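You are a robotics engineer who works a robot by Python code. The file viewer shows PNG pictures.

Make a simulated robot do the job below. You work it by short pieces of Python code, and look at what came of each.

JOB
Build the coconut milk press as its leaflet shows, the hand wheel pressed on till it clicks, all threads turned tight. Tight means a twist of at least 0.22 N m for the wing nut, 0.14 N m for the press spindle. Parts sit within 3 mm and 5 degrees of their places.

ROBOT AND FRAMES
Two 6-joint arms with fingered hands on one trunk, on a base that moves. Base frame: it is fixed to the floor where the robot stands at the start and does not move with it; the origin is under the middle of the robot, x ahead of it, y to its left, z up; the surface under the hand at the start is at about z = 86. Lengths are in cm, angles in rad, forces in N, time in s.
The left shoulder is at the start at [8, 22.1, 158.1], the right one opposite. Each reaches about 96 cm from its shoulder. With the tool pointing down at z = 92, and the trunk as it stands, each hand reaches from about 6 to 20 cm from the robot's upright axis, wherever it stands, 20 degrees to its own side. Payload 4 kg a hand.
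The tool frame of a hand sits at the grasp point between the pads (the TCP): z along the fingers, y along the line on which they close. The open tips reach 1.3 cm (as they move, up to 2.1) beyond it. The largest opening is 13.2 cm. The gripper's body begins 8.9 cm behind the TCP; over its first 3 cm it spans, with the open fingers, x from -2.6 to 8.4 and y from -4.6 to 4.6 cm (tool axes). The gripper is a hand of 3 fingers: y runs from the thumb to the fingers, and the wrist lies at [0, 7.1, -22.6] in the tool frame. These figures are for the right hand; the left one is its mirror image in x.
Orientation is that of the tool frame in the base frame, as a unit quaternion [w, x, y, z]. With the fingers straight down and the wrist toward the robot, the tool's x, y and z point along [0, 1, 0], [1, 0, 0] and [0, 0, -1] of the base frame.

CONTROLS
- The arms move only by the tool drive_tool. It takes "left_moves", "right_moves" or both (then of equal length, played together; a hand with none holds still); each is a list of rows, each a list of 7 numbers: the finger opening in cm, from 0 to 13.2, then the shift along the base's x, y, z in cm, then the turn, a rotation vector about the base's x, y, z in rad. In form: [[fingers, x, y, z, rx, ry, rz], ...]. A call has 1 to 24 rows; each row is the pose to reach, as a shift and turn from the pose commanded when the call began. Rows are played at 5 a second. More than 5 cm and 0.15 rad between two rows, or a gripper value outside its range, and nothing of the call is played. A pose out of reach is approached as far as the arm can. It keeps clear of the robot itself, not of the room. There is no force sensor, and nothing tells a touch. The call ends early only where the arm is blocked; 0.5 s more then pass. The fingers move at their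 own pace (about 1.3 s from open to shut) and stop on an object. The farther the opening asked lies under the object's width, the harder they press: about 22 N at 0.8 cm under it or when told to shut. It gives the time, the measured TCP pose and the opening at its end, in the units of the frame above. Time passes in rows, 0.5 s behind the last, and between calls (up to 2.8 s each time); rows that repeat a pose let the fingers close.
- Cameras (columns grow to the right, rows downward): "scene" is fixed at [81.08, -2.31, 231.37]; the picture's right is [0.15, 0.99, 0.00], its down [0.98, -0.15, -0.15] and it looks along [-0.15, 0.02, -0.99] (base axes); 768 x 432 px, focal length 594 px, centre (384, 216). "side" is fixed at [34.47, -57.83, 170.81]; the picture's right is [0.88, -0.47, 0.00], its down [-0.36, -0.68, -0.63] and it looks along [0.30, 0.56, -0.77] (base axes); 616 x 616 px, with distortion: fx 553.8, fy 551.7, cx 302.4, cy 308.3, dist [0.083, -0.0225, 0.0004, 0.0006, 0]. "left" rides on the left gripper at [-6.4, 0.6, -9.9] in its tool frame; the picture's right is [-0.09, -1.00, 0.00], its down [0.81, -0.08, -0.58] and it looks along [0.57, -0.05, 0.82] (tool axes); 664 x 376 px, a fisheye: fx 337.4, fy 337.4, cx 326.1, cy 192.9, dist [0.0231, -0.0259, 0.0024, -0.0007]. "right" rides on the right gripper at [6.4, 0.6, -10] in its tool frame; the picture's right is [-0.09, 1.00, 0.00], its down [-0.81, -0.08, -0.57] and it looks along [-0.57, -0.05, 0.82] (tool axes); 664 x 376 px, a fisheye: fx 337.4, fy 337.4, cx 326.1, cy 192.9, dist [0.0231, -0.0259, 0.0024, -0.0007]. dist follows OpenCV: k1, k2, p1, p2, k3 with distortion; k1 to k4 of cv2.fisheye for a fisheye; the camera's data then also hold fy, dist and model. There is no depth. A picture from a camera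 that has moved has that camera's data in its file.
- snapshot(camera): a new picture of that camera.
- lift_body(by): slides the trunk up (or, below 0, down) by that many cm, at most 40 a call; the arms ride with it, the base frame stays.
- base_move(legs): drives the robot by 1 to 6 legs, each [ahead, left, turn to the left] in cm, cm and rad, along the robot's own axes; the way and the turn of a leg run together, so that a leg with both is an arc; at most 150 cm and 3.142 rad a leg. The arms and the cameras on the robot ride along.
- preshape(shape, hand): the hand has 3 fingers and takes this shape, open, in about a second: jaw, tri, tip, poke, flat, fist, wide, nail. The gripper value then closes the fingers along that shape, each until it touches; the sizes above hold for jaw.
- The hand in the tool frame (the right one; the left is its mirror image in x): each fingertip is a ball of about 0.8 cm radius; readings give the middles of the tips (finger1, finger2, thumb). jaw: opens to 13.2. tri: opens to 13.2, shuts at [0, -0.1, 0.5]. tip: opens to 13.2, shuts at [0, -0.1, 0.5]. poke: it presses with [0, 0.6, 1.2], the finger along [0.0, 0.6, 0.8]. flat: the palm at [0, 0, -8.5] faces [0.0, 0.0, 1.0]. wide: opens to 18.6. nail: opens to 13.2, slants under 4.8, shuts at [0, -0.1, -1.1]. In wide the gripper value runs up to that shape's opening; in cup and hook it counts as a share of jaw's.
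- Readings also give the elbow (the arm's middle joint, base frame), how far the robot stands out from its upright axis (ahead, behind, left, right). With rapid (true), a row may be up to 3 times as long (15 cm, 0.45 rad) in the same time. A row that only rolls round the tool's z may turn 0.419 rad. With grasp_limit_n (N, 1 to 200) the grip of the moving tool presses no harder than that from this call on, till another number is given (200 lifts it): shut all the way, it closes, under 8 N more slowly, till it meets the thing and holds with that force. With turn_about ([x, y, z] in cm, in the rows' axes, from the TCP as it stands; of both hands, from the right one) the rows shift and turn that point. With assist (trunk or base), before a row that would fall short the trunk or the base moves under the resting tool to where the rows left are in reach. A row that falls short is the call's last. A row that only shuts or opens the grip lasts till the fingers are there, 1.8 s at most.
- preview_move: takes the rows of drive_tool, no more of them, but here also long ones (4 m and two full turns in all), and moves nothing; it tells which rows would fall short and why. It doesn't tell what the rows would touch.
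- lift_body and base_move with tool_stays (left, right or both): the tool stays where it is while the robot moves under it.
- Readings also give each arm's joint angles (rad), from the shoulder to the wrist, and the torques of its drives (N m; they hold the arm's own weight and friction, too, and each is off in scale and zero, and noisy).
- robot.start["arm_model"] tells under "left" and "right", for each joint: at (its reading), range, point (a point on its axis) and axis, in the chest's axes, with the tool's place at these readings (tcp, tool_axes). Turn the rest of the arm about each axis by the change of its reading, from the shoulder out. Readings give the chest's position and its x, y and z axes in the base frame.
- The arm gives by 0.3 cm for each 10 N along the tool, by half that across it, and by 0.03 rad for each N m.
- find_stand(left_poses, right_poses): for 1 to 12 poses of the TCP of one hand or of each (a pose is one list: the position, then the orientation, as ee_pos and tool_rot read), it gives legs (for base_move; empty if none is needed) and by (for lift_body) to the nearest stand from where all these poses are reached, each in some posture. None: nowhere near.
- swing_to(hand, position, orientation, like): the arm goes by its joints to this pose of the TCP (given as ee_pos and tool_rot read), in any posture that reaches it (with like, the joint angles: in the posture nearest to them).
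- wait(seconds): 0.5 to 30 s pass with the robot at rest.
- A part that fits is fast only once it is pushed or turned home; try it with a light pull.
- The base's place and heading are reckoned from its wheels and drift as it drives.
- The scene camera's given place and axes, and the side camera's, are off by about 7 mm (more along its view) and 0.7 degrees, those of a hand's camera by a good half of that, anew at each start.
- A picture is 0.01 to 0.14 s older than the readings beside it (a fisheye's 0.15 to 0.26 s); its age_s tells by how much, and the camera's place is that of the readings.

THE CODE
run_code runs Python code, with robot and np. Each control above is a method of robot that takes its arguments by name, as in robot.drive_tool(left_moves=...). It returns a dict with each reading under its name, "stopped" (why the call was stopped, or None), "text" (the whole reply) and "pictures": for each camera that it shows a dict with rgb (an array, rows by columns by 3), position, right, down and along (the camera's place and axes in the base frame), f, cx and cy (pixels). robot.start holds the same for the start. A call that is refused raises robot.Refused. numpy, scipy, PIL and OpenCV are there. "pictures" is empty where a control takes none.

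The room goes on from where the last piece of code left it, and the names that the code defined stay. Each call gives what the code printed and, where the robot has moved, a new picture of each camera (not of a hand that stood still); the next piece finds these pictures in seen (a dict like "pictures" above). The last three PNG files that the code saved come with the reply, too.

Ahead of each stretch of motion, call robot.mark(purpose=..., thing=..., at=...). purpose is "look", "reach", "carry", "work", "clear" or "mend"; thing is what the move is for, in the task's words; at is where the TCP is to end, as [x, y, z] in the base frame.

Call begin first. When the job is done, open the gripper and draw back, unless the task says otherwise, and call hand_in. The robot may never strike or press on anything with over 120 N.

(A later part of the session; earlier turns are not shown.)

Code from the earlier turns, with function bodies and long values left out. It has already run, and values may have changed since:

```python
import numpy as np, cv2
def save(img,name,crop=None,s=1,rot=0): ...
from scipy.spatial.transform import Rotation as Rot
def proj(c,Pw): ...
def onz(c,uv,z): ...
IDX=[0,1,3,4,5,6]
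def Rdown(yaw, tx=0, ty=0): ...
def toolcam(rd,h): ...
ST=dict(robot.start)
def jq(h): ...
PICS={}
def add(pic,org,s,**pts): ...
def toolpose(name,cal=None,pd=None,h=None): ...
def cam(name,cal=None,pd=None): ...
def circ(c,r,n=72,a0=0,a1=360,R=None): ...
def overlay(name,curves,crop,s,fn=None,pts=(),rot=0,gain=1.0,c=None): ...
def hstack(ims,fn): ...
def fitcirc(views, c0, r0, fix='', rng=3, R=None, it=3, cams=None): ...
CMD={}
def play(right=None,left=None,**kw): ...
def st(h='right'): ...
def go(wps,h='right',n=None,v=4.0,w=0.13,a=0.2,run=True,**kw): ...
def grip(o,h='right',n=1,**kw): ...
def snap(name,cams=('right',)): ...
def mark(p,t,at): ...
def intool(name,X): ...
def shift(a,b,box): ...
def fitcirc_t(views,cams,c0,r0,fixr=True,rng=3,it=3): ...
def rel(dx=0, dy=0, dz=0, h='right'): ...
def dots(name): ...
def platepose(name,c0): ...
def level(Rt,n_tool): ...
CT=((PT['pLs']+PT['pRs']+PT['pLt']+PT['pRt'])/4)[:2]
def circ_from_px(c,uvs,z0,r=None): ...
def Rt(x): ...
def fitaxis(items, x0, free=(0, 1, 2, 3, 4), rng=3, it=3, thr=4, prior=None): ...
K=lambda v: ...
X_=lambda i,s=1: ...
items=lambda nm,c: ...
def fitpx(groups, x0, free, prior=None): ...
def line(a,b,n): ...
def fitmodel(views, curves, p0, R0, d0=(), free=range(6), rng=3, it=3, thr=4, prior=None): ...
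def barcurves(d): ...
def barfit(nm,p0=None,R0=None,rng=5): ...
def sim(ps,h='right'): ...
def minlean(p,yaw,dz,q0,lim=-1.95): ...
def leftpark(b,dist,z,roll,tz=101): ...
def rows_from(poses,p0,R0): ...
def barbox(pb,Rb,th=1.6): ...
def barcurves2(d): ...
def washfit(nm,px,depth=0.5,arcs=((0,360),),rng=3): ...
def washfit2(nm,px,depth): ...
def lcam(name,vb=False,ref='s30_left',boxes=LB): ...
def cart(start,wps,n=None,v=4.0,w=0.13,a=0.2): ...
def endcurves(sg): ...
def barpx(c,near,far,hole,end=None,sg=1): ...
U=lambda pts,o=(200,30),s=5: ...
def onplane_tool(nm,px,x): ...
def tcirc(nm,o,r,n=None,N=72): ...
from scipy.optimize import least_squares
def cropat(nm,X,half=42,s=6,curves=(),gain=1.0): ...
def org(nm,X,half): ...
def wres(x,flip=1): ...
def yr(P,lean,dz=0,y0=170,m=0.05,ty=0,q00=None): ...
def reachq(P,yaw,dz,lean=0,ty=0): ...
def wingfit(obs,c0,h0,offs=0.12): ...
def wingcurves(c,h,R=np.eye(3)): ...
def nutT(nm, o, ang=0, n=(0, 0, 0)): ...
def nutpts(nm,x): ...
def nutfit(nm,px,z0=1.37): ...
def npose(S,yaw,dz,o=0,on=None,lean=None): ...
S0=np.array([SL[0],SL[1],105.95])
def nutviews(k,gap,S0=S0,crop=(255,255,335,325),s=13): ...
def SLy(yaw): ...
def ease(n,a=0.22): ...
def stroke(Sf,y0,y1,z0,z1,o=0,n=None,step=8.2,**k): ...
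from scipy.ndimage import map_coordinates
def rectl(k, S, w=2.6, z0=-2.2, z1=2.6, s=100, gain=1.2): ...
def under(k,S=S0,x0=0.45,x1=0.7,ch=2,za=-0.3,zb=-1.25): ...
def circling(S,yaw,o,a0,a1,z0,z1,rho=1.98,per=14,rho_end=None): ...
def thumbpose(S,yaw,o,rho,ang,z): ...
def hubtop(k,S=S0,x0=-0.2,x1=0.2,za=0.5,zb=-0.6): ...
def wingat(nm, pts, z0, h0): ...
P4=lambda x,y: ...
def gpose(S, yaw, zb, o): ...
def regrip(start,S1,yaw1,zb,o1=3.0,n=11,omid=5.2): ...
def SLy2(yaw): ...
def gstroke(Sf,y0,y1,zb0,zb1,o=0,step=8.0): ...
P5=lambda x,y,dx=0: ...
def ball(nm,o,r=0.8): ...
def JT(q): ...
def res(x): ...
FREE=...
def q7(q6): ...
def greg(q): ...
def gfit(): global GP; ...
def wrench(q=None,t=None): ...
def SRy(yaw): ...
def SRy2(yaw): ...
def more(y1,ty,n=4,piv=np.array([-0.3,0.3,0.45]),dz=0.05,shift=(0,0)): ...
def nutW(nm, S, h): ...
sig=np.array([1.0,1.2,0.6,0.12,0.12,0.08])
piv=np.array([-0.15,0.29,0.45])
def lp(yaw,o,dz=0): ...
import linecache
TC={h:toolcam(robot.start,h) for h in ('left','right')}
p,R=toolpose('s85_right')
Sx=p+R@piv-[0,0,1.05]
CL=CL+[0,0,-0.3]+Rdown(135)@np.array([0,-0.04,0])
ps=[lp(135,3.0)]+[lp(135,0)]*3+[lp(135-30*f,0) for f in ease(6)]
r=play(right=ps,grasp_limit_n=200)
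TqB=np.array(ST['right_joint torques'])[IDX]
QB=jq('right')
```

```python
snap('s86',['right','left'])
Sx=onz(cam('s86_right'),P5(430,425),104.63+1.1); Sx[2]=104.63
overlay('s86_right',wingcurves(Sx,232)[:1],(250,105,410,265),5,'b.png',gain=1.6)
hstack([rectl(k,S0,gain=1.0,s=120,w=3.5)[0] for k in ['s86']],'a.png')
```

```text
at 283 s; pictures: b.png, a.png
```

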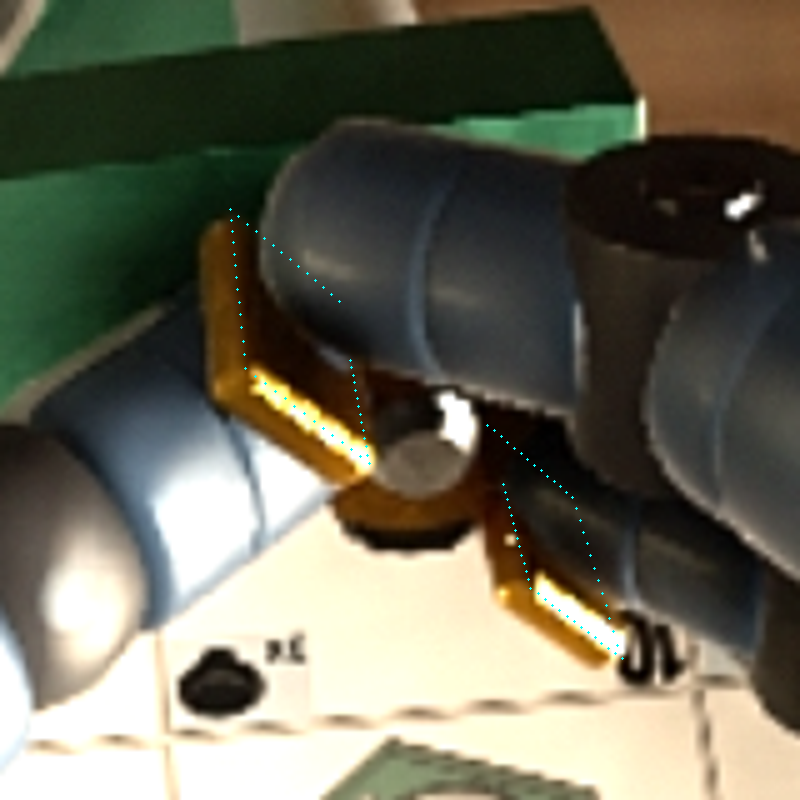

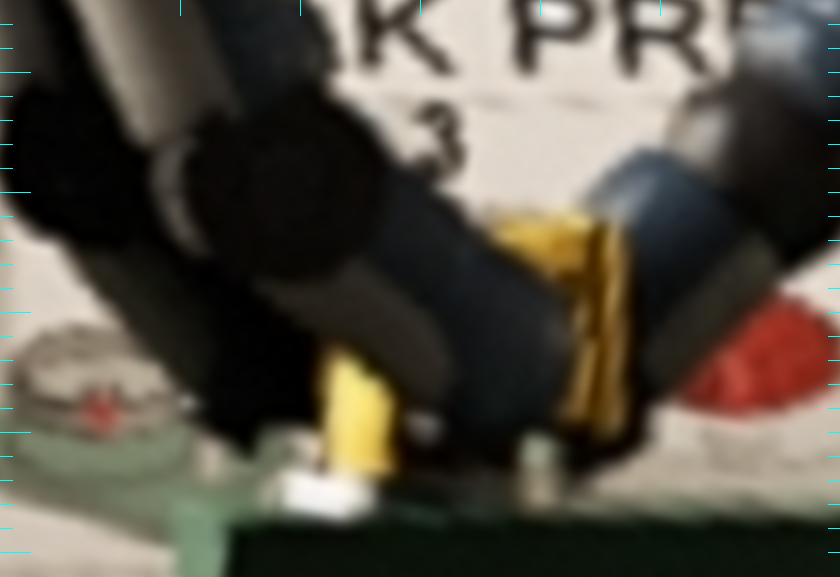

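```python
SP=np.array([78.51,-37.59,95.48])
cur=lambda X:[circ(X,0.65),circ(X-[0,0,1.38],1.5),circ(X-[0,0,2.48],1.5),circ(X-[0,0,6.18],1.2),circ(X-[0,0,6.18],0.6),circ(X-[0,0,9.0],1.2)]
hstack([overlay(k,cur(SP),(325,185,455,376),5,gain=1.0) for k in ['s73_right','s75_right','s74_right']],'a.png')
hstack([cropat('s48_side',SP-[0,0,4],28,14,cur(SP)),cropat('s0_right',SP-[0,0,4],70,5.6,cur(SP))],'b.png')
save(PICS['s86_right']['rgb'],'c.png',(200,200,480,376),5,180)
```

```text
at 283 s; pictures: a.png, b.png, c.png
```

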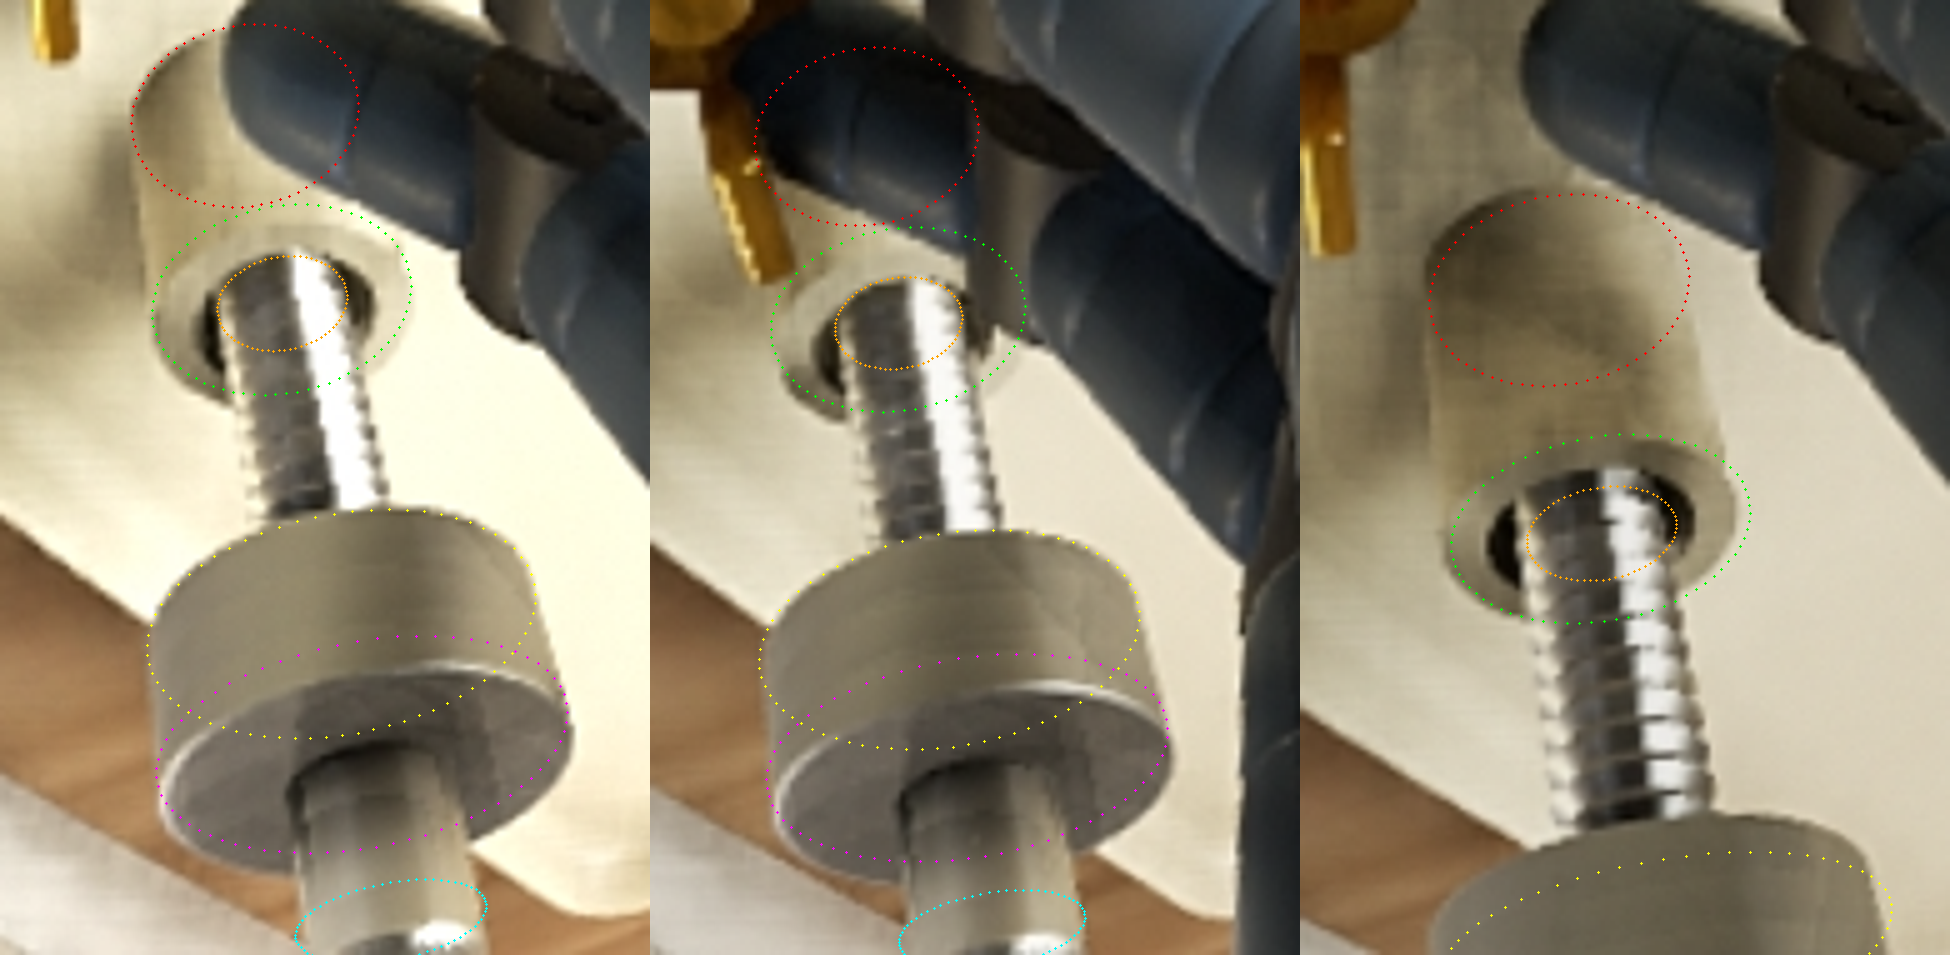

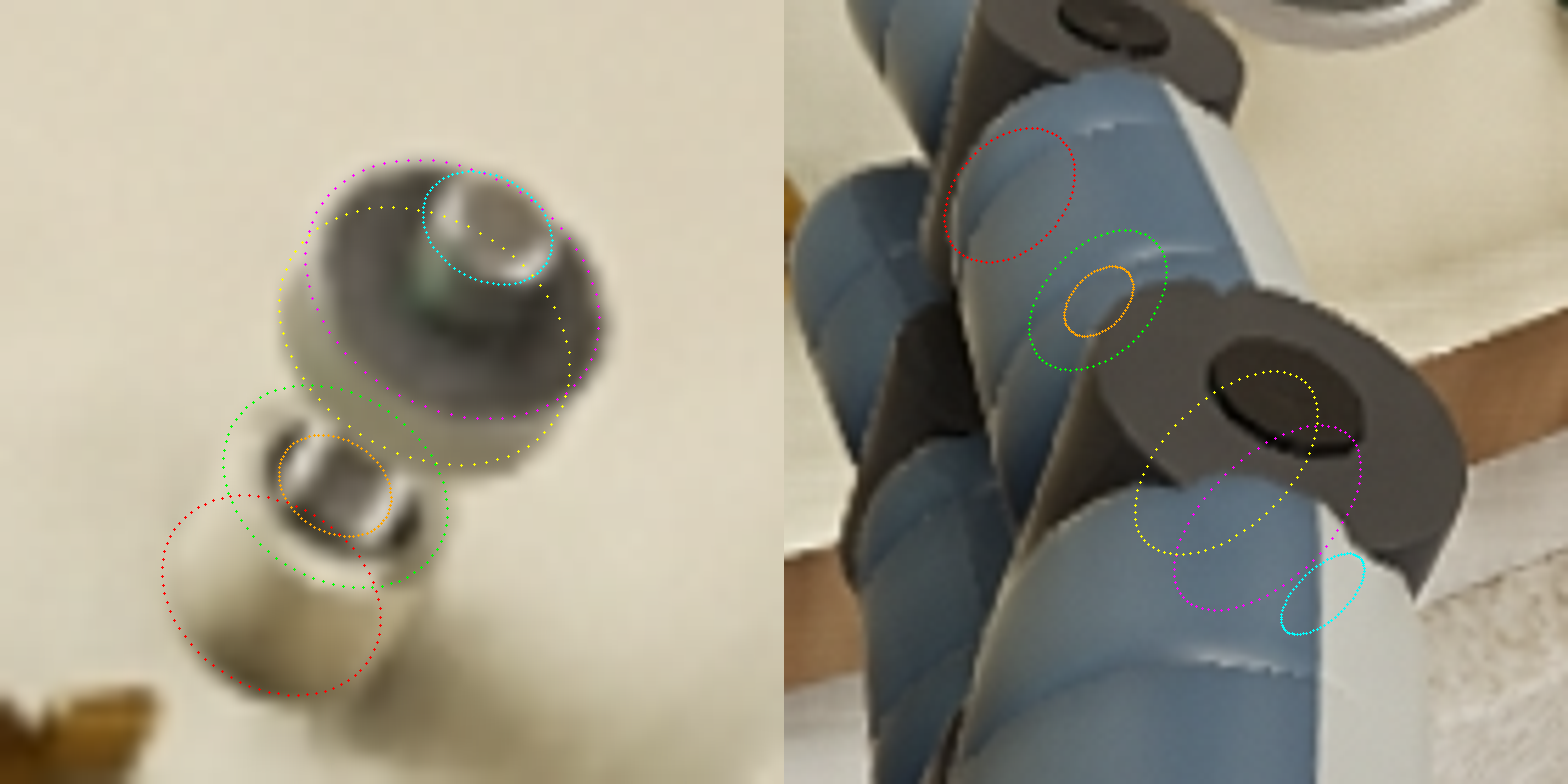

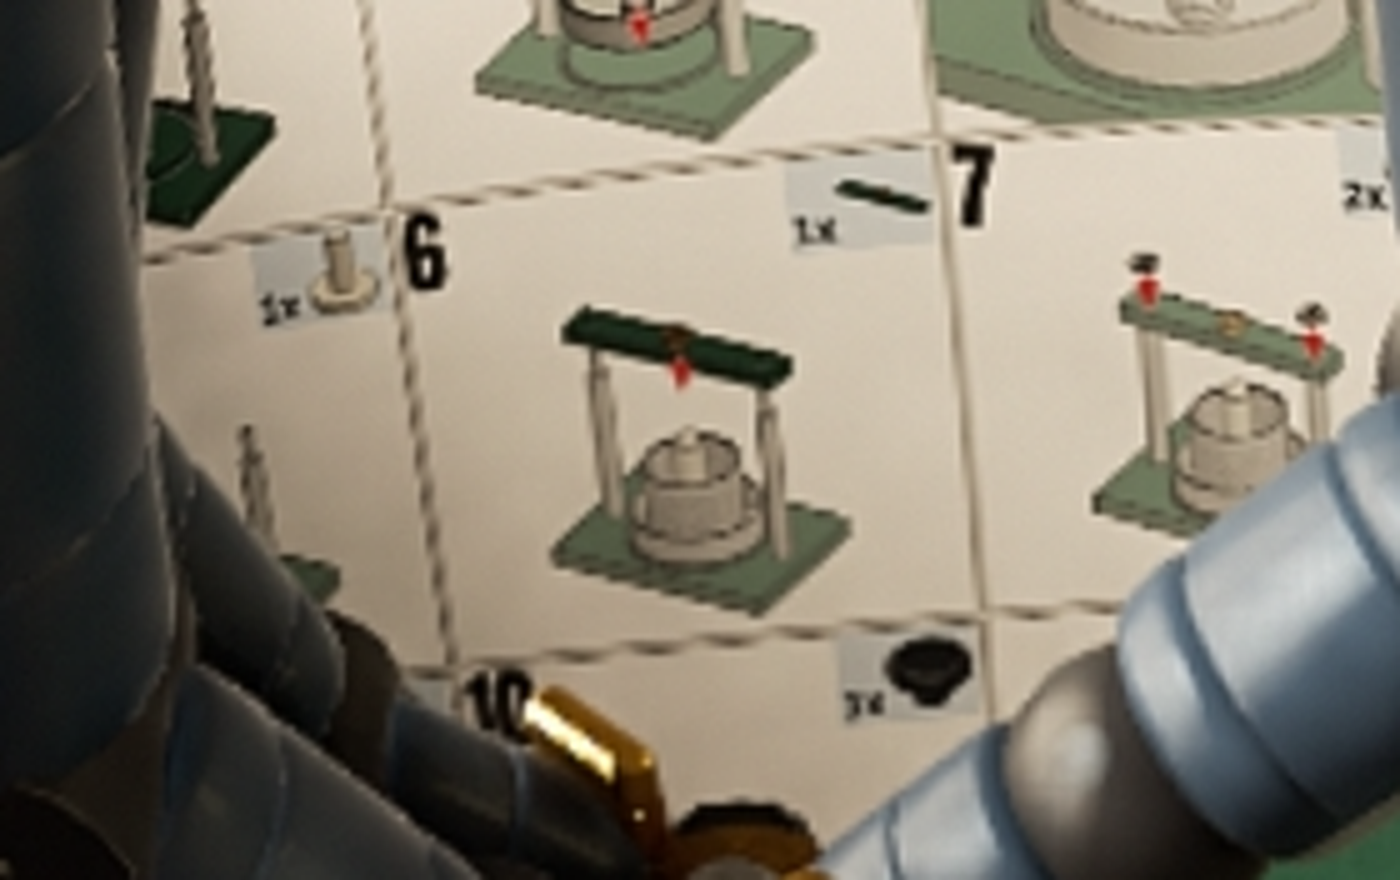

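```python
Q=lambda dx,L:np.array([325,185])+(np.array(L,float)-[dx,0])/5
D=[('s73_right','cb',Q(0,[(153,630),(200,565),(260,528),(400,507),(460,515),(515,545)])),
   ('s73_right','ct',Q(0,[(162,800),(215,730),(320,680),(430,663),(520,678),(572,730),(540,800),(480,840),(280,872),(200,855)])),
   ('s75_right','cb',Q(650,[(765,645),(810,585),(870,550),(1010,530),(1070,540),(1125,572)])),
   ('s75_right','ct',Q(650,[(772,812),(825,745),(925,700),(1035,681),(1120,695),(1172,745),(1140,815),(1080,852),(890,882),(810,866)])),
   ('s74_right','cb',Q(1300,[(1440,925),(1490,870),(1560,835),(1720,814),(1800,825),(1860,860)])),
   ('s73_right','sb',Q(0,[(298,795),(330,760),(380,745),(425,752)])),('s75_right','sb',Q(650,[(908,810),(940,775),(990,760),(1035,768)])),
   ('s73_right','st',Q(0,[(340,948),(400,928),(450,925)])),('s75_right','st',Q(650,[(960,950),(1010,937),(1050,936)]))]
os_=org('s48_side',SP-[0,0,4],28)
D+=[('s48_side','ct',os_+np.array([(325,225),(370,172),(430,160),(560,215),(605,300),(585,380),(500,420),(400,385),(330,300)])/14),('s48_side','cb',os_+np.array([(280,320),(320,410),(400,465),(480,475),(550,440)])/14),('s48_side','st',os_+np.array([(440,200),(480,172),(545,210),(550,255),(515,282),(460,255)])/14)]
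def res(x):
    out=[]; off=dict(s73_right=x[7:10],s75_right=x[10:13],s74_right=x[13:16],s48_side=x[16:19])
    for nm,k,P in D:
        z,r={'cb':(-x[4],x[3]),'ct':(0,x[3]),'sb':(0,x[5]),'st':(x[6],x[5])}[k]
        uv=proj(cam(nm),circ(x[:3]+off[nm]+[0,0,z],r,720)); out+=list(np.linalg.norm(P[:,None]-uv[None],axis=2).min(1))
    return np.r_[out,x[7:]/0.12*0.4]
f=least_squares(res,np.r_[78.5,-37.6,94.1,1.5,1.3,0.6,1.4,np.zeros(12)]); print(f.x.round(2),np.sqrt((f.fun**2).mean()))
SPc=f.x[:3].copy(); SPo=f.x[13:16]
# thread pitch: brightness along the near side of the shaft in s74
c=cam('s74_right'); A=SPc+SPo; d=c['position']-A; d[2]=0; d/=np.linalg.norm(d); u=np.cross([0,0,1],d)
zs=np.arange(89.6,92.4,0.02)
for a in (-25,35,50):
    e=np.cos(np.radians(a))*d+np.sin(np.radians(a))*u
    uv=proj(c,np.c_[np.tile((A+0.62*e)[:2],(len(zs),1)),zs]); g=map_coordinates(PICS['s74_right']['rgb'].astype(float).mean(2),[uv[:,1]-.5,uv[:,0]-.5],order=1); g-=np.polyval(np.polyfit(zs-91,g,3),zs-91)
    Ps=np.arange(0.15,0.6,0.005); amp=[abs((g*np.hanning(len(g))*np.exp(2j*np.pi*zs/P)).sum()) for P in Ps]; print(a,Ps[np.argmax(amp)].round(3),round(max(amp)))
```

```text
[ 78.84 -37.67  94.05   1.52   1.42   0.53   1.07  -0.05   0.02   0.12   0.01   0.01   0.1    0.15  -0.13  -0.19  -0.11   0.09  -0.03] 0.5715227476331041
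-25 0.315 1290
35 0.325 427
50 0.3 601
at 283 s; pictures: none, as the robot has not moved
```

```python
for back in (0,2,3,4,5,6):
    d=np.array([np.cos(np.radians(11)),np.sin(np.radians(11)),0])*back
    print(back,[(lean,[yr(np.array([*CT[:2],z])+d,lean,0,m=0.04) for z in (106.4,107.6)]) for lean in (0,-6,-10,-14)])
```

```text
0 [(0, [[170, 170], [170, 170]]), (-6, [[170, 170], [170, 170]]), (-10, [[170, 170], [170, 170]]), (-14, [[170, 170], [170, 170]])]
2 [(0, [[86, 218], [170, 170]]), (-6, [[170, 170], [170, 170]]), (-10, [[170, 170], [170, 170]]), (-14, [[170, 170], [170, 170]])]
3 [(0, [[95, 215], [89, 215]]), (-6, [[170, 170], [170, 170]]), (-10, [[170, 170], [170, 170]]), (-14, [[170, 170], [170, 170]])]
4 [(0, [[170, 170], [170, 170]]), (-6, [[170, 170], [170, 170]]), (-10, [[170, 170], [170, 170]]), (-14, [[170, 170], [170, 170]])]
5 [(0, [[170, 170], [170, 170]]), (-6, [[89, 215], [170, 170]]), (-10, [[170, 170], [170, 170]]), (-14, [[170, 170], [170, 170]])]
6 [(0, [[170, 170], [170, 170]]), (-6, [[170, 170], [95, 215]]), (-10, [[71, 215], [170, 170]]), (-14, [[170, 170], [170, 170]])]
at 283 s; pictures: none, as the robot has not moved
```

```python
qg=q7([-0.7,0.4,1.45,-0.6,-1.5,-2.1])
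for back in (0,2,3,4,5,6):
    d=np.array([np.cos(np.radians(11)),np.sin(np.radians(11)),0])*back
    print(back,[(lean,[yr(np.array([*CT[:2],z])+d,lean,0,m=0.04,q00=qg) for z in (106.4,107.6)]) for lean in (0,-6,-10,-14)])
```

```text
0 [(0, [[104, 218], [110, 218]]), (-6, [[104, 218], [107, 218]]), (-10, [[101, 218], [107, 218]]), (-14, [[98, 215], [104, 215]])]
2 [(0, [[86, 218], [92, 218]]), (-6, [[89, 215], [98, 215]]), (-10, [[92, 215], [98, 215]]), (-14, [[89, 215], [95, 215]])]
3 [(0, [[95, 215], [89, 215]]), (-6, [[68, 215], [92, 215]]), (-10, [[83, 215], [92, 215]]), (-14, [[83, 215], [89, 215]])]
4 [(0, [[104, 215], [98, 215]]), (-6, [[71, 215], [-124, 215]]), (-10, [[68, 215], [83, 215]]), (-14, [[74, 215], [83, 215]])]
5 [(0, [[113, 215], [107, 215]]), (-6, [[89, 215], [77, 215]]), (-10, [[-124, 215], [65, 215]]), (-14, [[53, 215], [74, 215]])]
6 [(0, [[119, 215], [113, 215]]), (-6, [[104, 215], [95, 215]]), (-10, [[71, 215], [-124, 215]]), (-14, [[-124, 215], [53, 215]])]
at 283 s; pictures: none, as the robot has not moved
```

```python
mark('clear','wing nut',CMD['right'][0]+[0,0,4])
grip(4.2)
TqC=np.array(ST['right_joint torques'])[IDX]; FREE.append((list(jq('right')[IDX]),list(TqC)))
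J=JT(QB); A=np.vstack([J/sig[:,None],np.diag([0,0,0,1/0.12,1/0.12,0])]); print('wrench',np.linalg.lstsq(A,np.r_[(TqB-TqC)/sig,np.zeros(6)],rcond=None)[0].round(2)); gfit()
RS=Rdown(143); OS=np.array([-0.1,0.15,0.55])   # the collar's middle in the tool
pgs=np.array([78.68,-37.55,93.33])-RS@OS
p0=CMD['right'][0].copy()
wps=[(p0+[0,0,3.4],Rdown(113,-6,-7),4.4),(np.array([60,21,111]),Rdown(126,-3,-4),4.6),(np.array([68,-3,108]),Rdown(135),5),(np.array([77,-32,101.5]),Rdown(142),5.2),(pgs+[0,0,3.2],RS,5.2,0.6)]
ps=go(wps,run=False); print(len(ps)); print(sim(ps)[::3].round(2),sim(ps)[-1].round(2)); print(np.array([x[0] for x in ps]).round(1).T)
```

```text
t 285.0 right [ 56.37  31.42 106.18] yaw 104.9 err [0.17 0.24 0.4 ] [ 3. -0. -2.] open 4.53 q [-0.84  0.83  0.67 -0.5  -1.83 -0.8 ] chest 158.17
tips [[1.18, 2.86, 0.48], [-1.23, 2.98, 0.56], [0.06, -3.17, 0.42]]
wrench [ 3.96  3.04  4.12 -0.    0.   -0.45]
27
[[-0.84  0.8   0.73 -0.51 -1.85 -0.84  0.  ]
 [-0.83  0.73  0.97 -0.6  -1.91 -1.12  0.  ]
 [-0.66  0.52  1.35 -0.68 -1.88 -1.56  0.  ]
 [-0.48  0.39  1.52 -0.69 -1.78 -1.79  0.  ]
 [-0.28  0.31  1.58 -0.66 -1.63 -2.01  0.  ]
 [-0.04  0.27  1.57 -0.57 -1.44 -2.21  0.  ]
 [ 0.19  0.32  1.44 -0.45 -1.23 -2.41  0.  ]
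 [ 0.35  0.4   1.23 -0.36 -1.04 -2.55  0.  ]
 [ 0.43  0.48  1.02 -0.34 -0.88 -2.59  0.  ]] [ 0.44  0.51  0.95 -0.34 -0.83 -2.6   0.01]
[[ 56.2  56.2  56.2  56.8  58.3  59.8  61.   62.2  63.4  64.5  65.6  66.7  67.9  69.   70.1  71.3  72.5  73.6  74.7  75.7  76.5  77.2  77.8  78.2  78.5  78.7
   78.7]
 [ 31.2  31.2  31.2  29.6  25.7  21.5  18.1  14.7  11.2   7.8   4.3   0.9  -2.5  -6.1  -9.8 -13.6 -17.4 -21.1 -24.5 -27.7 -30.5 -32.7 -34.6 -35.9 -36.9 -37.4
  -37.7]
 [106.6 108.1 109.3 110.1 110.7 111.  110.9 110.7 110.3 109.8 109.2 108.6 108.1 107.5 106.9 106.2 105.5 104.8 104.  103.1 102.1 101.1 100.   98.9  98.   97.4
   97.1]]
at 285 s; pictures: scene, right, side
```

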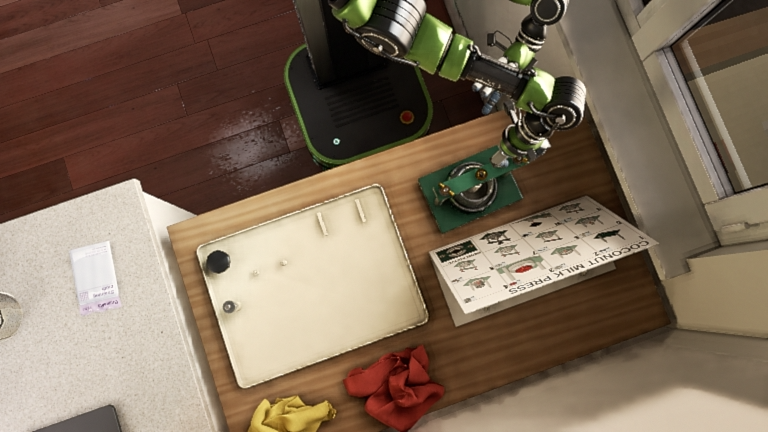

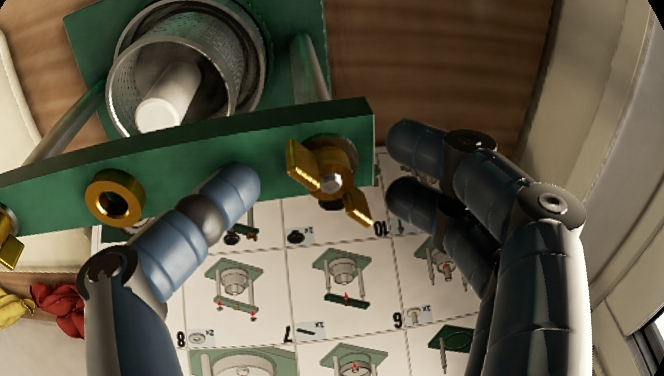

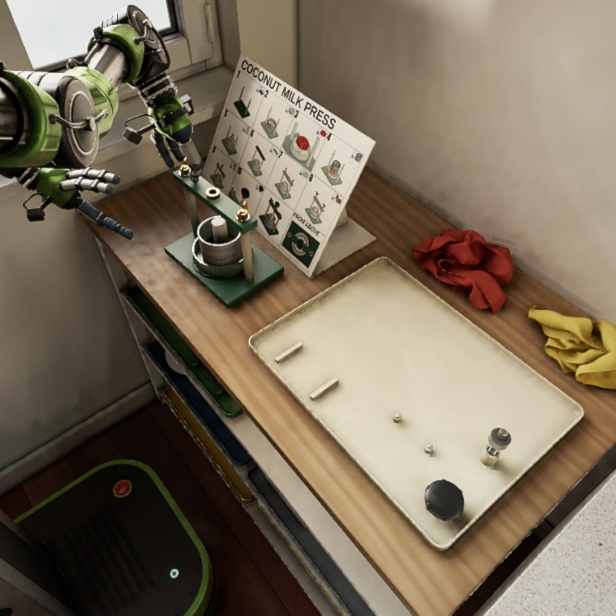

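```python
mark('reach','press spindle',wps[-1][0])
ps=go(wps,run=False,v=4.6); print(len(ps))
r=go(wps,v=4.6); FREE.append((list(jq('right')[IDX]),list(np.array(ST['right_joint torques'])[IDX])))
```

```text
26
t 291.9 right [ 78.69 -37.9   97.21] yaw 142.6 err [-0.05 -0.18  0.13] [ 5.  7. -7.] open 5.13 q [ 0.44  0.51  0.96 -0.34 -0.85 -2.59] chest 158.18
at 292 s; pictures: scene, right, side
```

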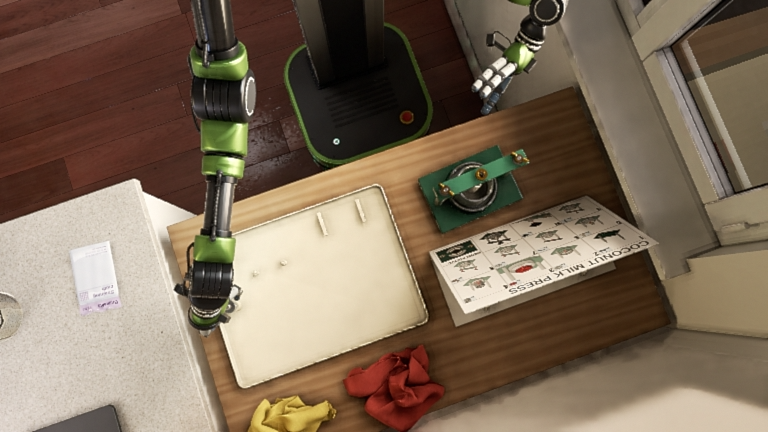

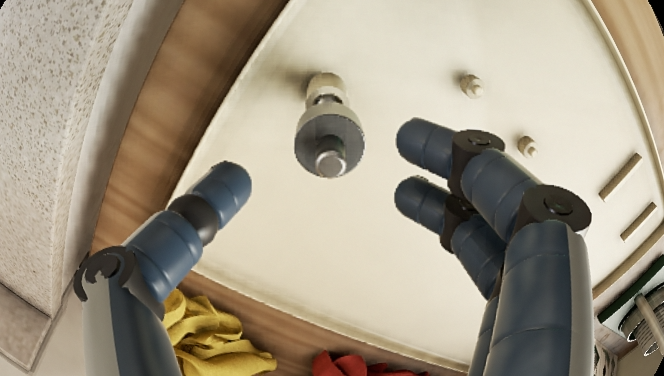

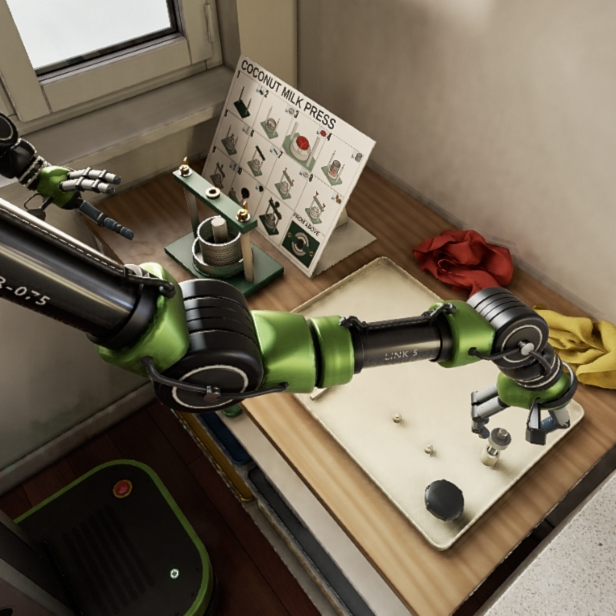

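```python
snap('s87',['right','left','side'])
def spcurves(Cm,ax=np.array([0,0,1.]),L=6.15):
    ax=ax/np.linalg.norm(ax); u=np.cross(ax,[1,0,0.]); u/=np.linalg.norm(u); v=np.cross(ax,u); a=np.linspace(0,2*np.pi,56,endpoint=False); ring=np.outer(np.cos(a),u)+np.outer(np.sin(a),v)
    return [Cm+0.7*ax+1.5*ring,Cm-0.7*ax+1.5*ring,np.vstack([Cm+0.7*ax+0.55*ring[::2],Cm+1.9*ax+0.55*ring[::2]]),np.vstack([Cm-(0.7+L)*ax+0.6*ring[::2],Cm-(0.7+L/2)*ax+0.6*ring[::2]])]
p,R=toolpose('s87_right'); Cm=p+R@(OS+[0,0,3.2])
overlay('s87_right',spcurves(Cm)+[circ([78.5,-37.6,89.4],1.2)],(265,50,385,200),7,'a.png'); print(Cm)
```

```text
[ 78.605 -37.709  93.461]
at 292 s; pictures: a.png
```

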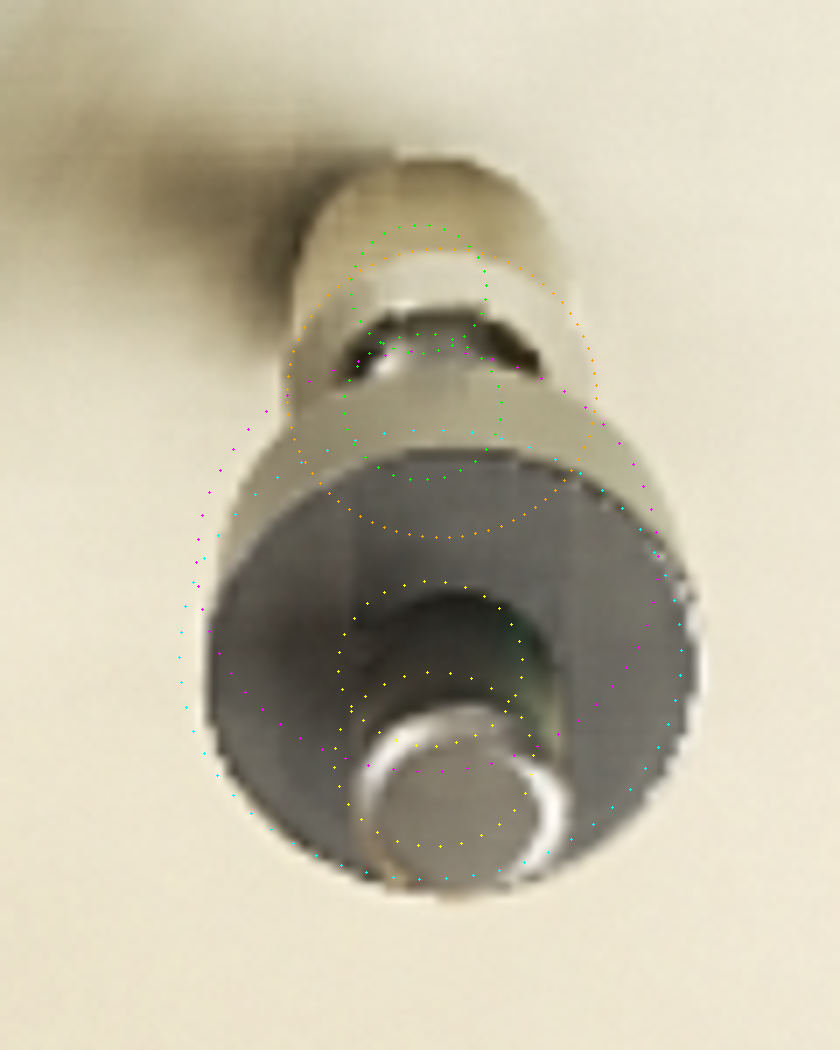

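```python
def circfit(nm,sets,x0,free=(0,1,2),prior=None):
    # sets: (pixels, height along the axis, radius); x: centre, tilt about the base's x and y
    c=cam(nm); x0=np.array(x0,float)
    def curve(x,h,r):
        Rr=Rot.from_rotvec([x[3],x[4],0]).as_matrix(); return x[:3]+circ([0,0,h],r,720)@Rr.T
    def res(y):
        x=x0.copy(); x[list(free)]=y; out=[]
        for P,h,r in sets: out+=list(np.linalg.norm(P[:,None]-proj(c,curve(x,h,r))[None],axis=2).min(1))
        if prior is not None: out+=list((x-x0)/np.array(prior)*0.4)
        return np.array(out)
    f=least_squares(res,x0[list(free)],x_scale=0.1); x=x0.copy(); x[list(free)]=f.x; print(nm,x[:3].round(2),'tilt',np.degrees(x[3:]).round(1),'tool',intool(nm,x[:3]).round(2),'rms %.2f'%np.sqrt((f.fun**2).mean())); return x
P7=lambda L:np.array([265,50])+np.array(L,float)/7
ct=P7([(207,680),(225,590),(300,500),(380,460),(470,448),(560,470),(640,525),(690,610),(698,690),(660,795),(590,860),(320,862),(245,790)])
cb=P7([(245,490),(290,425),(340,392),(560,400),(620,445),(660,500)])
xs=circfit('s87_right',[(ct,0.7,1.5),(cb,-0.7,1.5)],[*Cm,0,0])
xh=circfit('s87_right',[(P7([(310,215),(360,172),(430,157),(500,175),(545,220)]),-2.9,1.19),(P7([(335,378),(360,335),(430,309),(500,322),(540,362)]),0,0.8)],[78.5,-37.6,89.4,0,0],prior=[9,9,0.1,9,9])
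stb=circfit('s87_right',[(P7([(357,800),(385,735),(460,703),(530,722),(570,800),(535,870),(400,875)]),0,0.62)],[*(xs[:3]+[0,0,2.2]),0,0],prior=[0.1,0.1,9,9,9])
```

```text
s87_right [ 78.61 -37.5   93.37] tilt [0. 0.] tool [-0.27  0.27  3.84] rms 0.35
s87_right [ 78.51 -37.66  89.54] tilt [0. 0.] tool [-0.09  0.22  7.67] rms 0.55
s87_right [ 78.7  -37.34  95.21] tilt [0. 0.] tool [-0.45  0.31  2.01] rms 0.28
at 292 s; pictures: none, as the robot has not moved
```

```python
pg=rel(-0.17,0.11,-3.27)
mark('reach','press spindle',pg)
r=go([(pg,RS,4.4)],n=5)
```

```text
t 293.4 right [ 78.75 -37.43  93.87] yaw 142.6 err [-0.    0.09  0.06] [ 7.  8. -7.] open 4.38 q [ 0.43  0.55  0.79 -0.39 -0.73 -2.52] chest 158.18
at 293 s; pictures: scene, right, side
```

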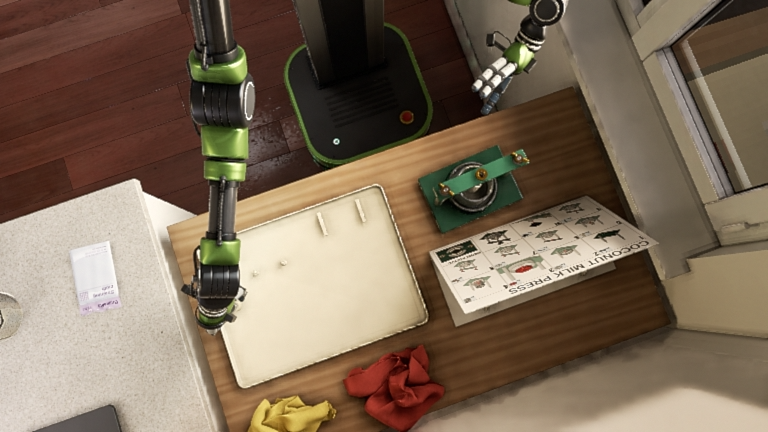

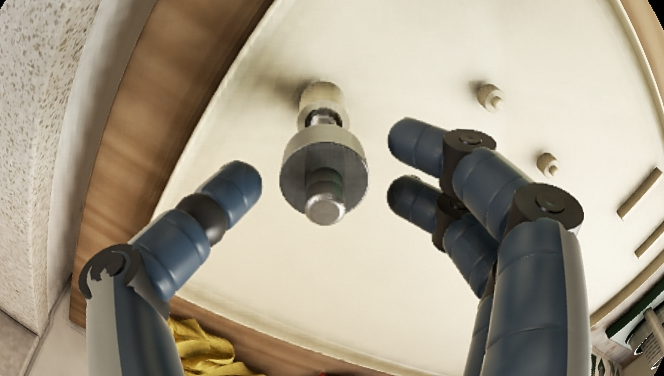

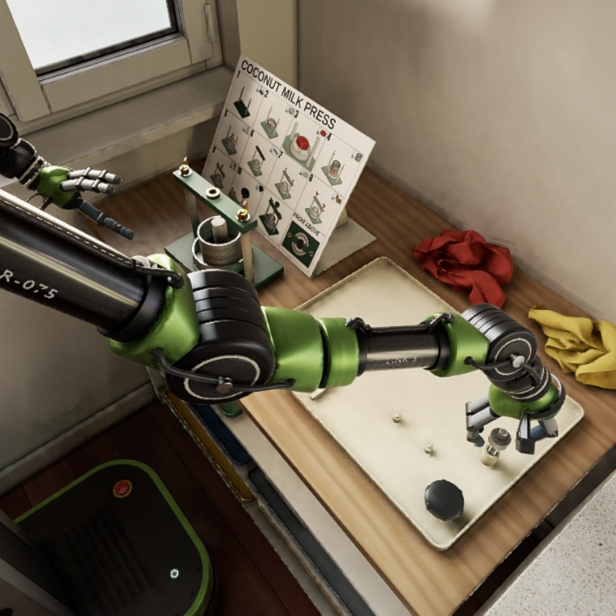

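```python
snap('s88',['right'])
p,R=toolpose('s88_right'); Cm=p+R@OS
overlay('s88_right',spcurves(Cm),(255,70,405,250),6,'a.png'); print(Cm)
```

```text
[ 78.687 -37.256  93.322]
at 293 s; pictures: a.png
```

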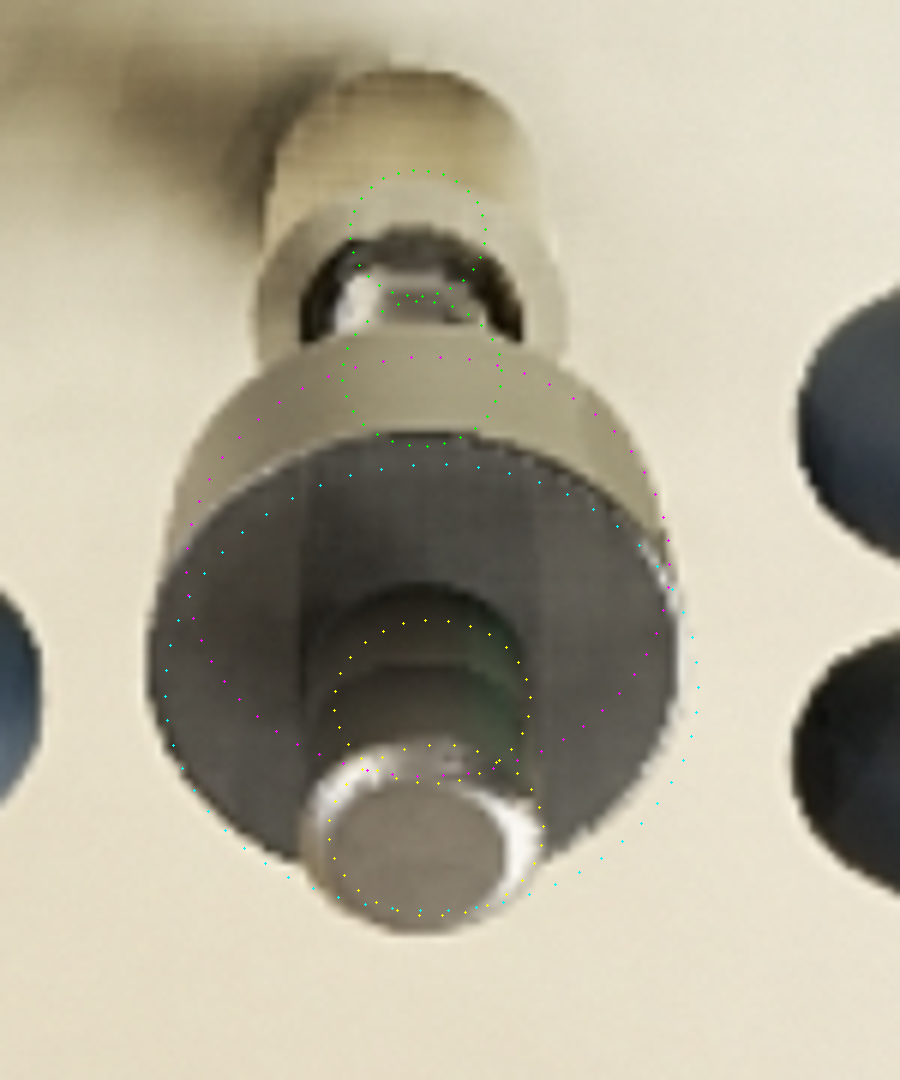

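```python
P6=lambda L:np.array([255,70])+np.array(L,float)/6
ct=P6([(147,660),(165,570),(230,495),(320,447),(420,431),(520,447),(600,495),(660,565),(680,660),(655,755),(590,830),(270,852),(200,790),(160,725)])
cb=P6([(175,500),(215,415),(290,350),(360,325),(460,323),(540,350),(610,405),(650,475)])
xs=circfit('s88_right',[(ct,0.7,1.5),(cb,-0.7,1.5)],[*Cm,0,0])
xs2=circfit('s88_right',[(ct,0.7,1.5),(cb,-0.7,1.5),(P6([(303,840),(335,770),(420,738),(505,765),(545,840),(505,910),(420,936),(335,905)]),2.1,0.62),(P6([(345,605),(420,582),(490,605)]),0.7,0.62)],[*Cm,0,0],free=(0,1,2,3,4))
```

```text
s88_right [ 78.61 -37.47  93.32] tilt [0. 0.] tool [0.12 0.08 0.56] rms 0.50
s88_right [ 78.58 -37.51  93.39] tilt [-1.9  1.3] tool [0.17 0.08 0.48] rms 0.56
at 293 s; pictures: none, as the robot has not moved
```

```python
pg=rel(0.3,-0.06,0)
play(right=[(pg,RS,3.8)])
grip(0,n=2,grasp_limit_n=200)
mark('carry','press spindle',[CT[0],CT[1],113.5])
r=go([(pg+[0,0,4.2],RS,0)],n=6); print(ST['right_fingertips'],wrench())
```

```text
t 296.0 right [ 78.57 -37.84  93.76] yaw 142.6 err [-0.05 -0.05 -0.05] [ 7.  8. -7.] open 2.37 q [ 0.44  0.55  0.8  -0.39 -0.73 -2.52] chest 158.17
tips [[1.16, 1.87, 0.58], [-1.19, 2.04, 0.48], [0.07, -1.69, 0.29]]
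t 297.6 right [ 78.67 -37.82  98.17] yaw 143.0 err [ 0.05 -0.03  0.16] [ 8.  6. -0.] open 2.21 q [ 0.44  0.5   1.   -0.33 -0.88 -2.61] chest 158.18
[[1.21, 1.77, 0.42], [-1.32, 1.94, 0.48], [0.0, -1.87, 0.34]] F [-0.6  0.6  2.4] twist(cw) -0.03
at 298 s; pictures: scene, right, side
```

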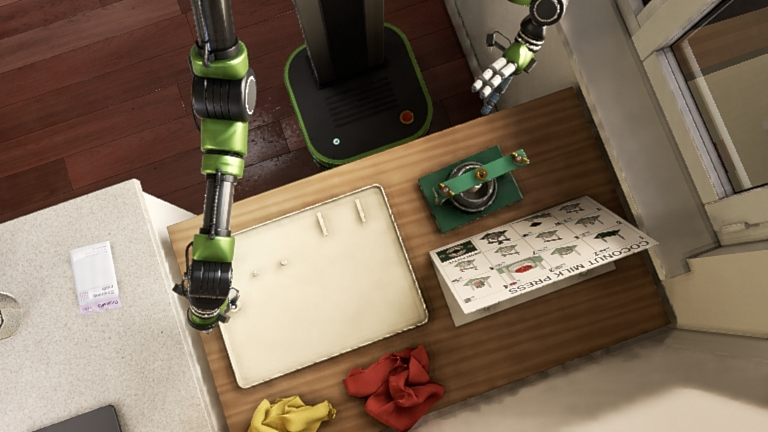

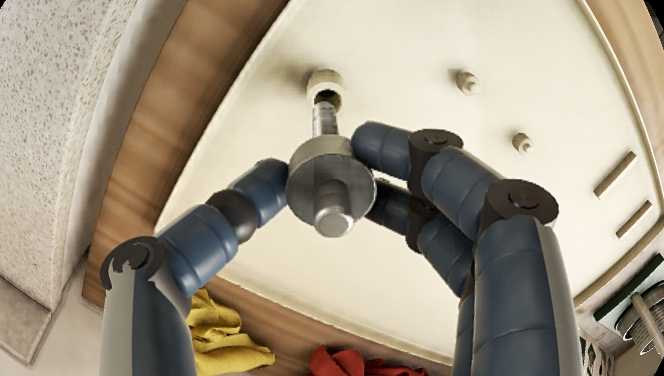

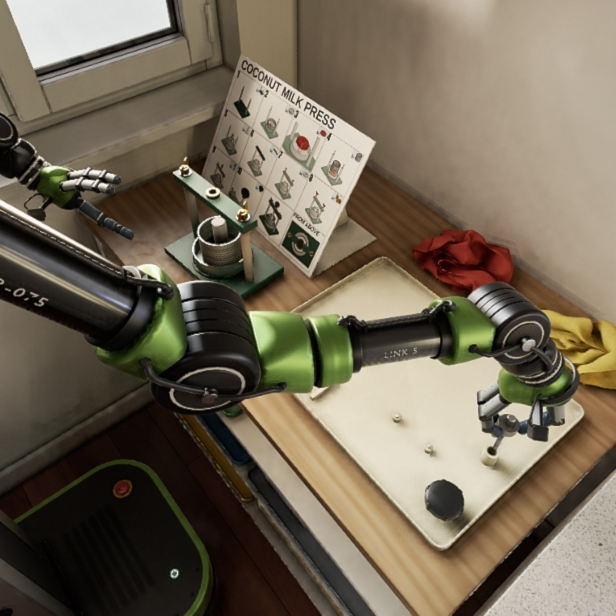

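```python
snap('s89',['right','side','left'])
p,R=toolpose('s89_right'); Cm=p+R@OS
overlay('s89_right',spcurves(Cm),(255,70,405,250),6,'a.png'); print(Cm)
cropat('s89_side',Cm-[0,0,3.5],30,14,spcurves(Cm)).save('b.png')
```

```text
[ 78.607 -37.645  97.622]
at 298 s; pictures: a.png, b.png
```

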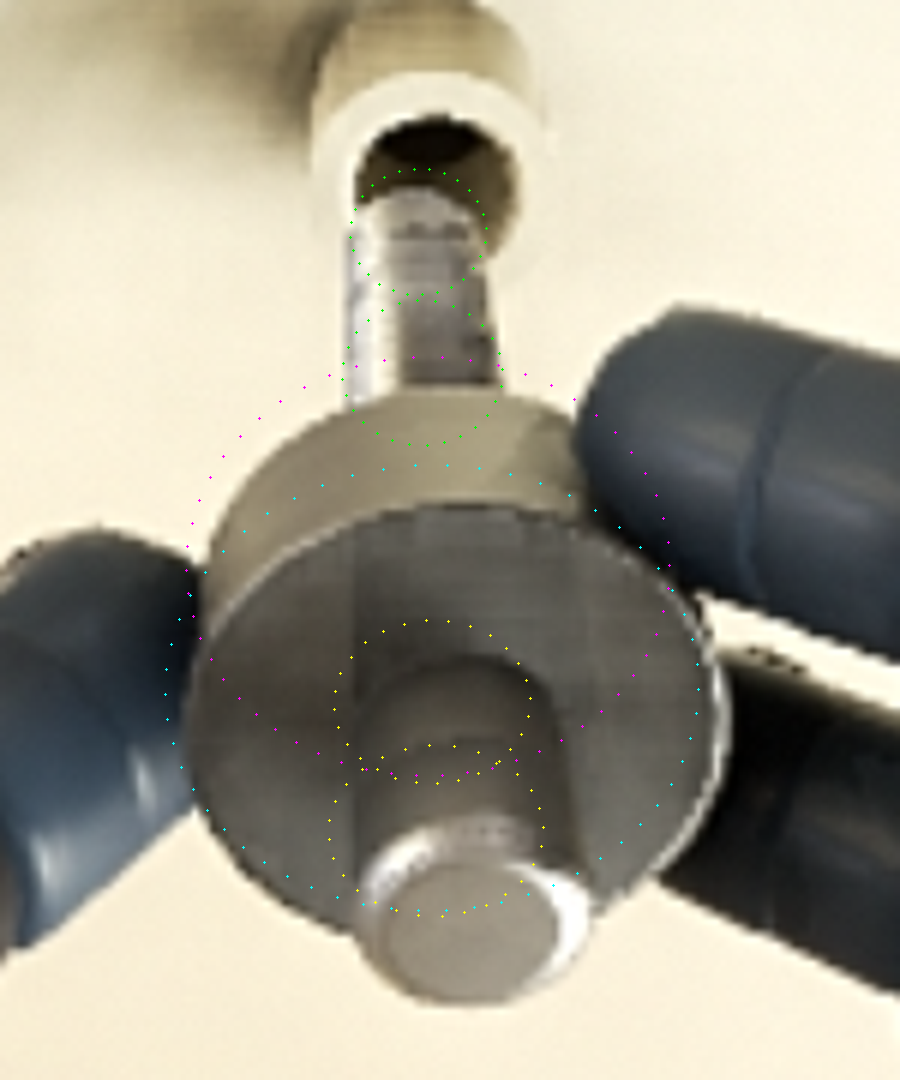

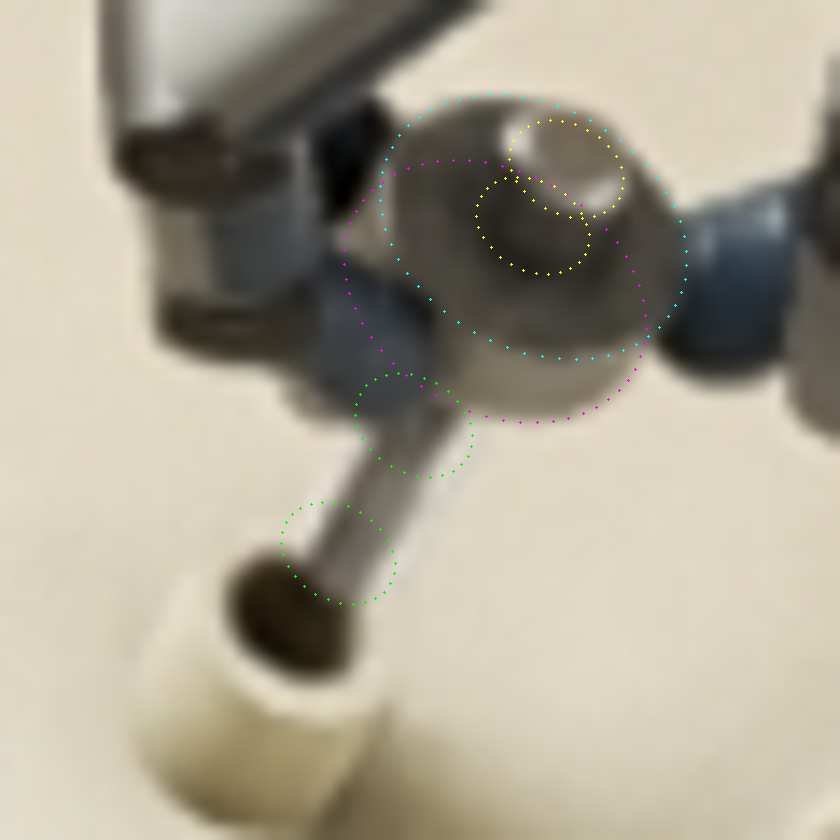

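```python
ct=P6([(188,740),(205,645),(270,570),(360,518),(460,502),(560,515),(640,555),(705,625),(730,710),(715,795),(660,878),(610,912),(320,925),(250,880),(205,815)])
cb=P6([(212,550),(250,478),(320,420),(400,390),(470,385),(540,400)])
sb=P6([(385,678),(465,653),(535,680)]); stp=P6([(352,920),(385,850),(470,817),(555,840),(592,915),(555,980),(470,1008),(385,975)]); tip=P6([(353,235),(375,200),(415,186),(460,200),(483,240)])
xs=circfit('s89_right',[(ct,0.7,1.5),(cb,-0.7,1.5),(sb,0.7,0.62),(stp,2.05,0.62),(tip,-6.8,0.58)],[*Cm,0,0],free=(0,1,2,3,4))
p,R=toolpose('s89_right'); axS=R.T@Rot.from_rotvec([xs[3],xs[4],0]).as_matrix()[:,2]; OSp=intool('s89_right',xs[:3]); print(axS,OSp,OSp-6.85*axS)
xs_=circfit('s89_right',[(ct,0.7,1.5),(cb,-0.7,1.5),(sb,0.7,0.62),(stp,2.05,0.62)],[*Cm,0,0],free=(0,1,2,3,4))
for y in (110,215):
    for z in (107,113.5): print(y,z,reachq(np.array([*CT[:2],z]),y,0))
```

```text
s89_right [ 78.51 -37.56  98.05] tilt [-1.2 -0.5] tool [-0.12  0.28  0.12] rms 0.70
[-0.014  0.029 -0.999] [-0.116  0.284  0.12 ] [-0.018  0.082  6.967]
s89_right [ 78.49 -37.57  98.05] tilt [-1.8  0.5] tool [-0.09  0.29  0.12] rms 0.63
110 107 [-0.75  0.73  0.85 -0.61 -1.95 -1.11  0.  ]
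110 113.5 [-0.75  0.73  1.04 -0.67 -2.01 -1.23  3.46]
215 107 [-0.68  0.38  1.43 -0.18 -1.14 -2.87  0.01]
215 113.5 [-0.68  0.42  1.56 -0.17 -1.31 -2.9   0.01]
at 298 s; pictures: none, as the robot has not moved
```

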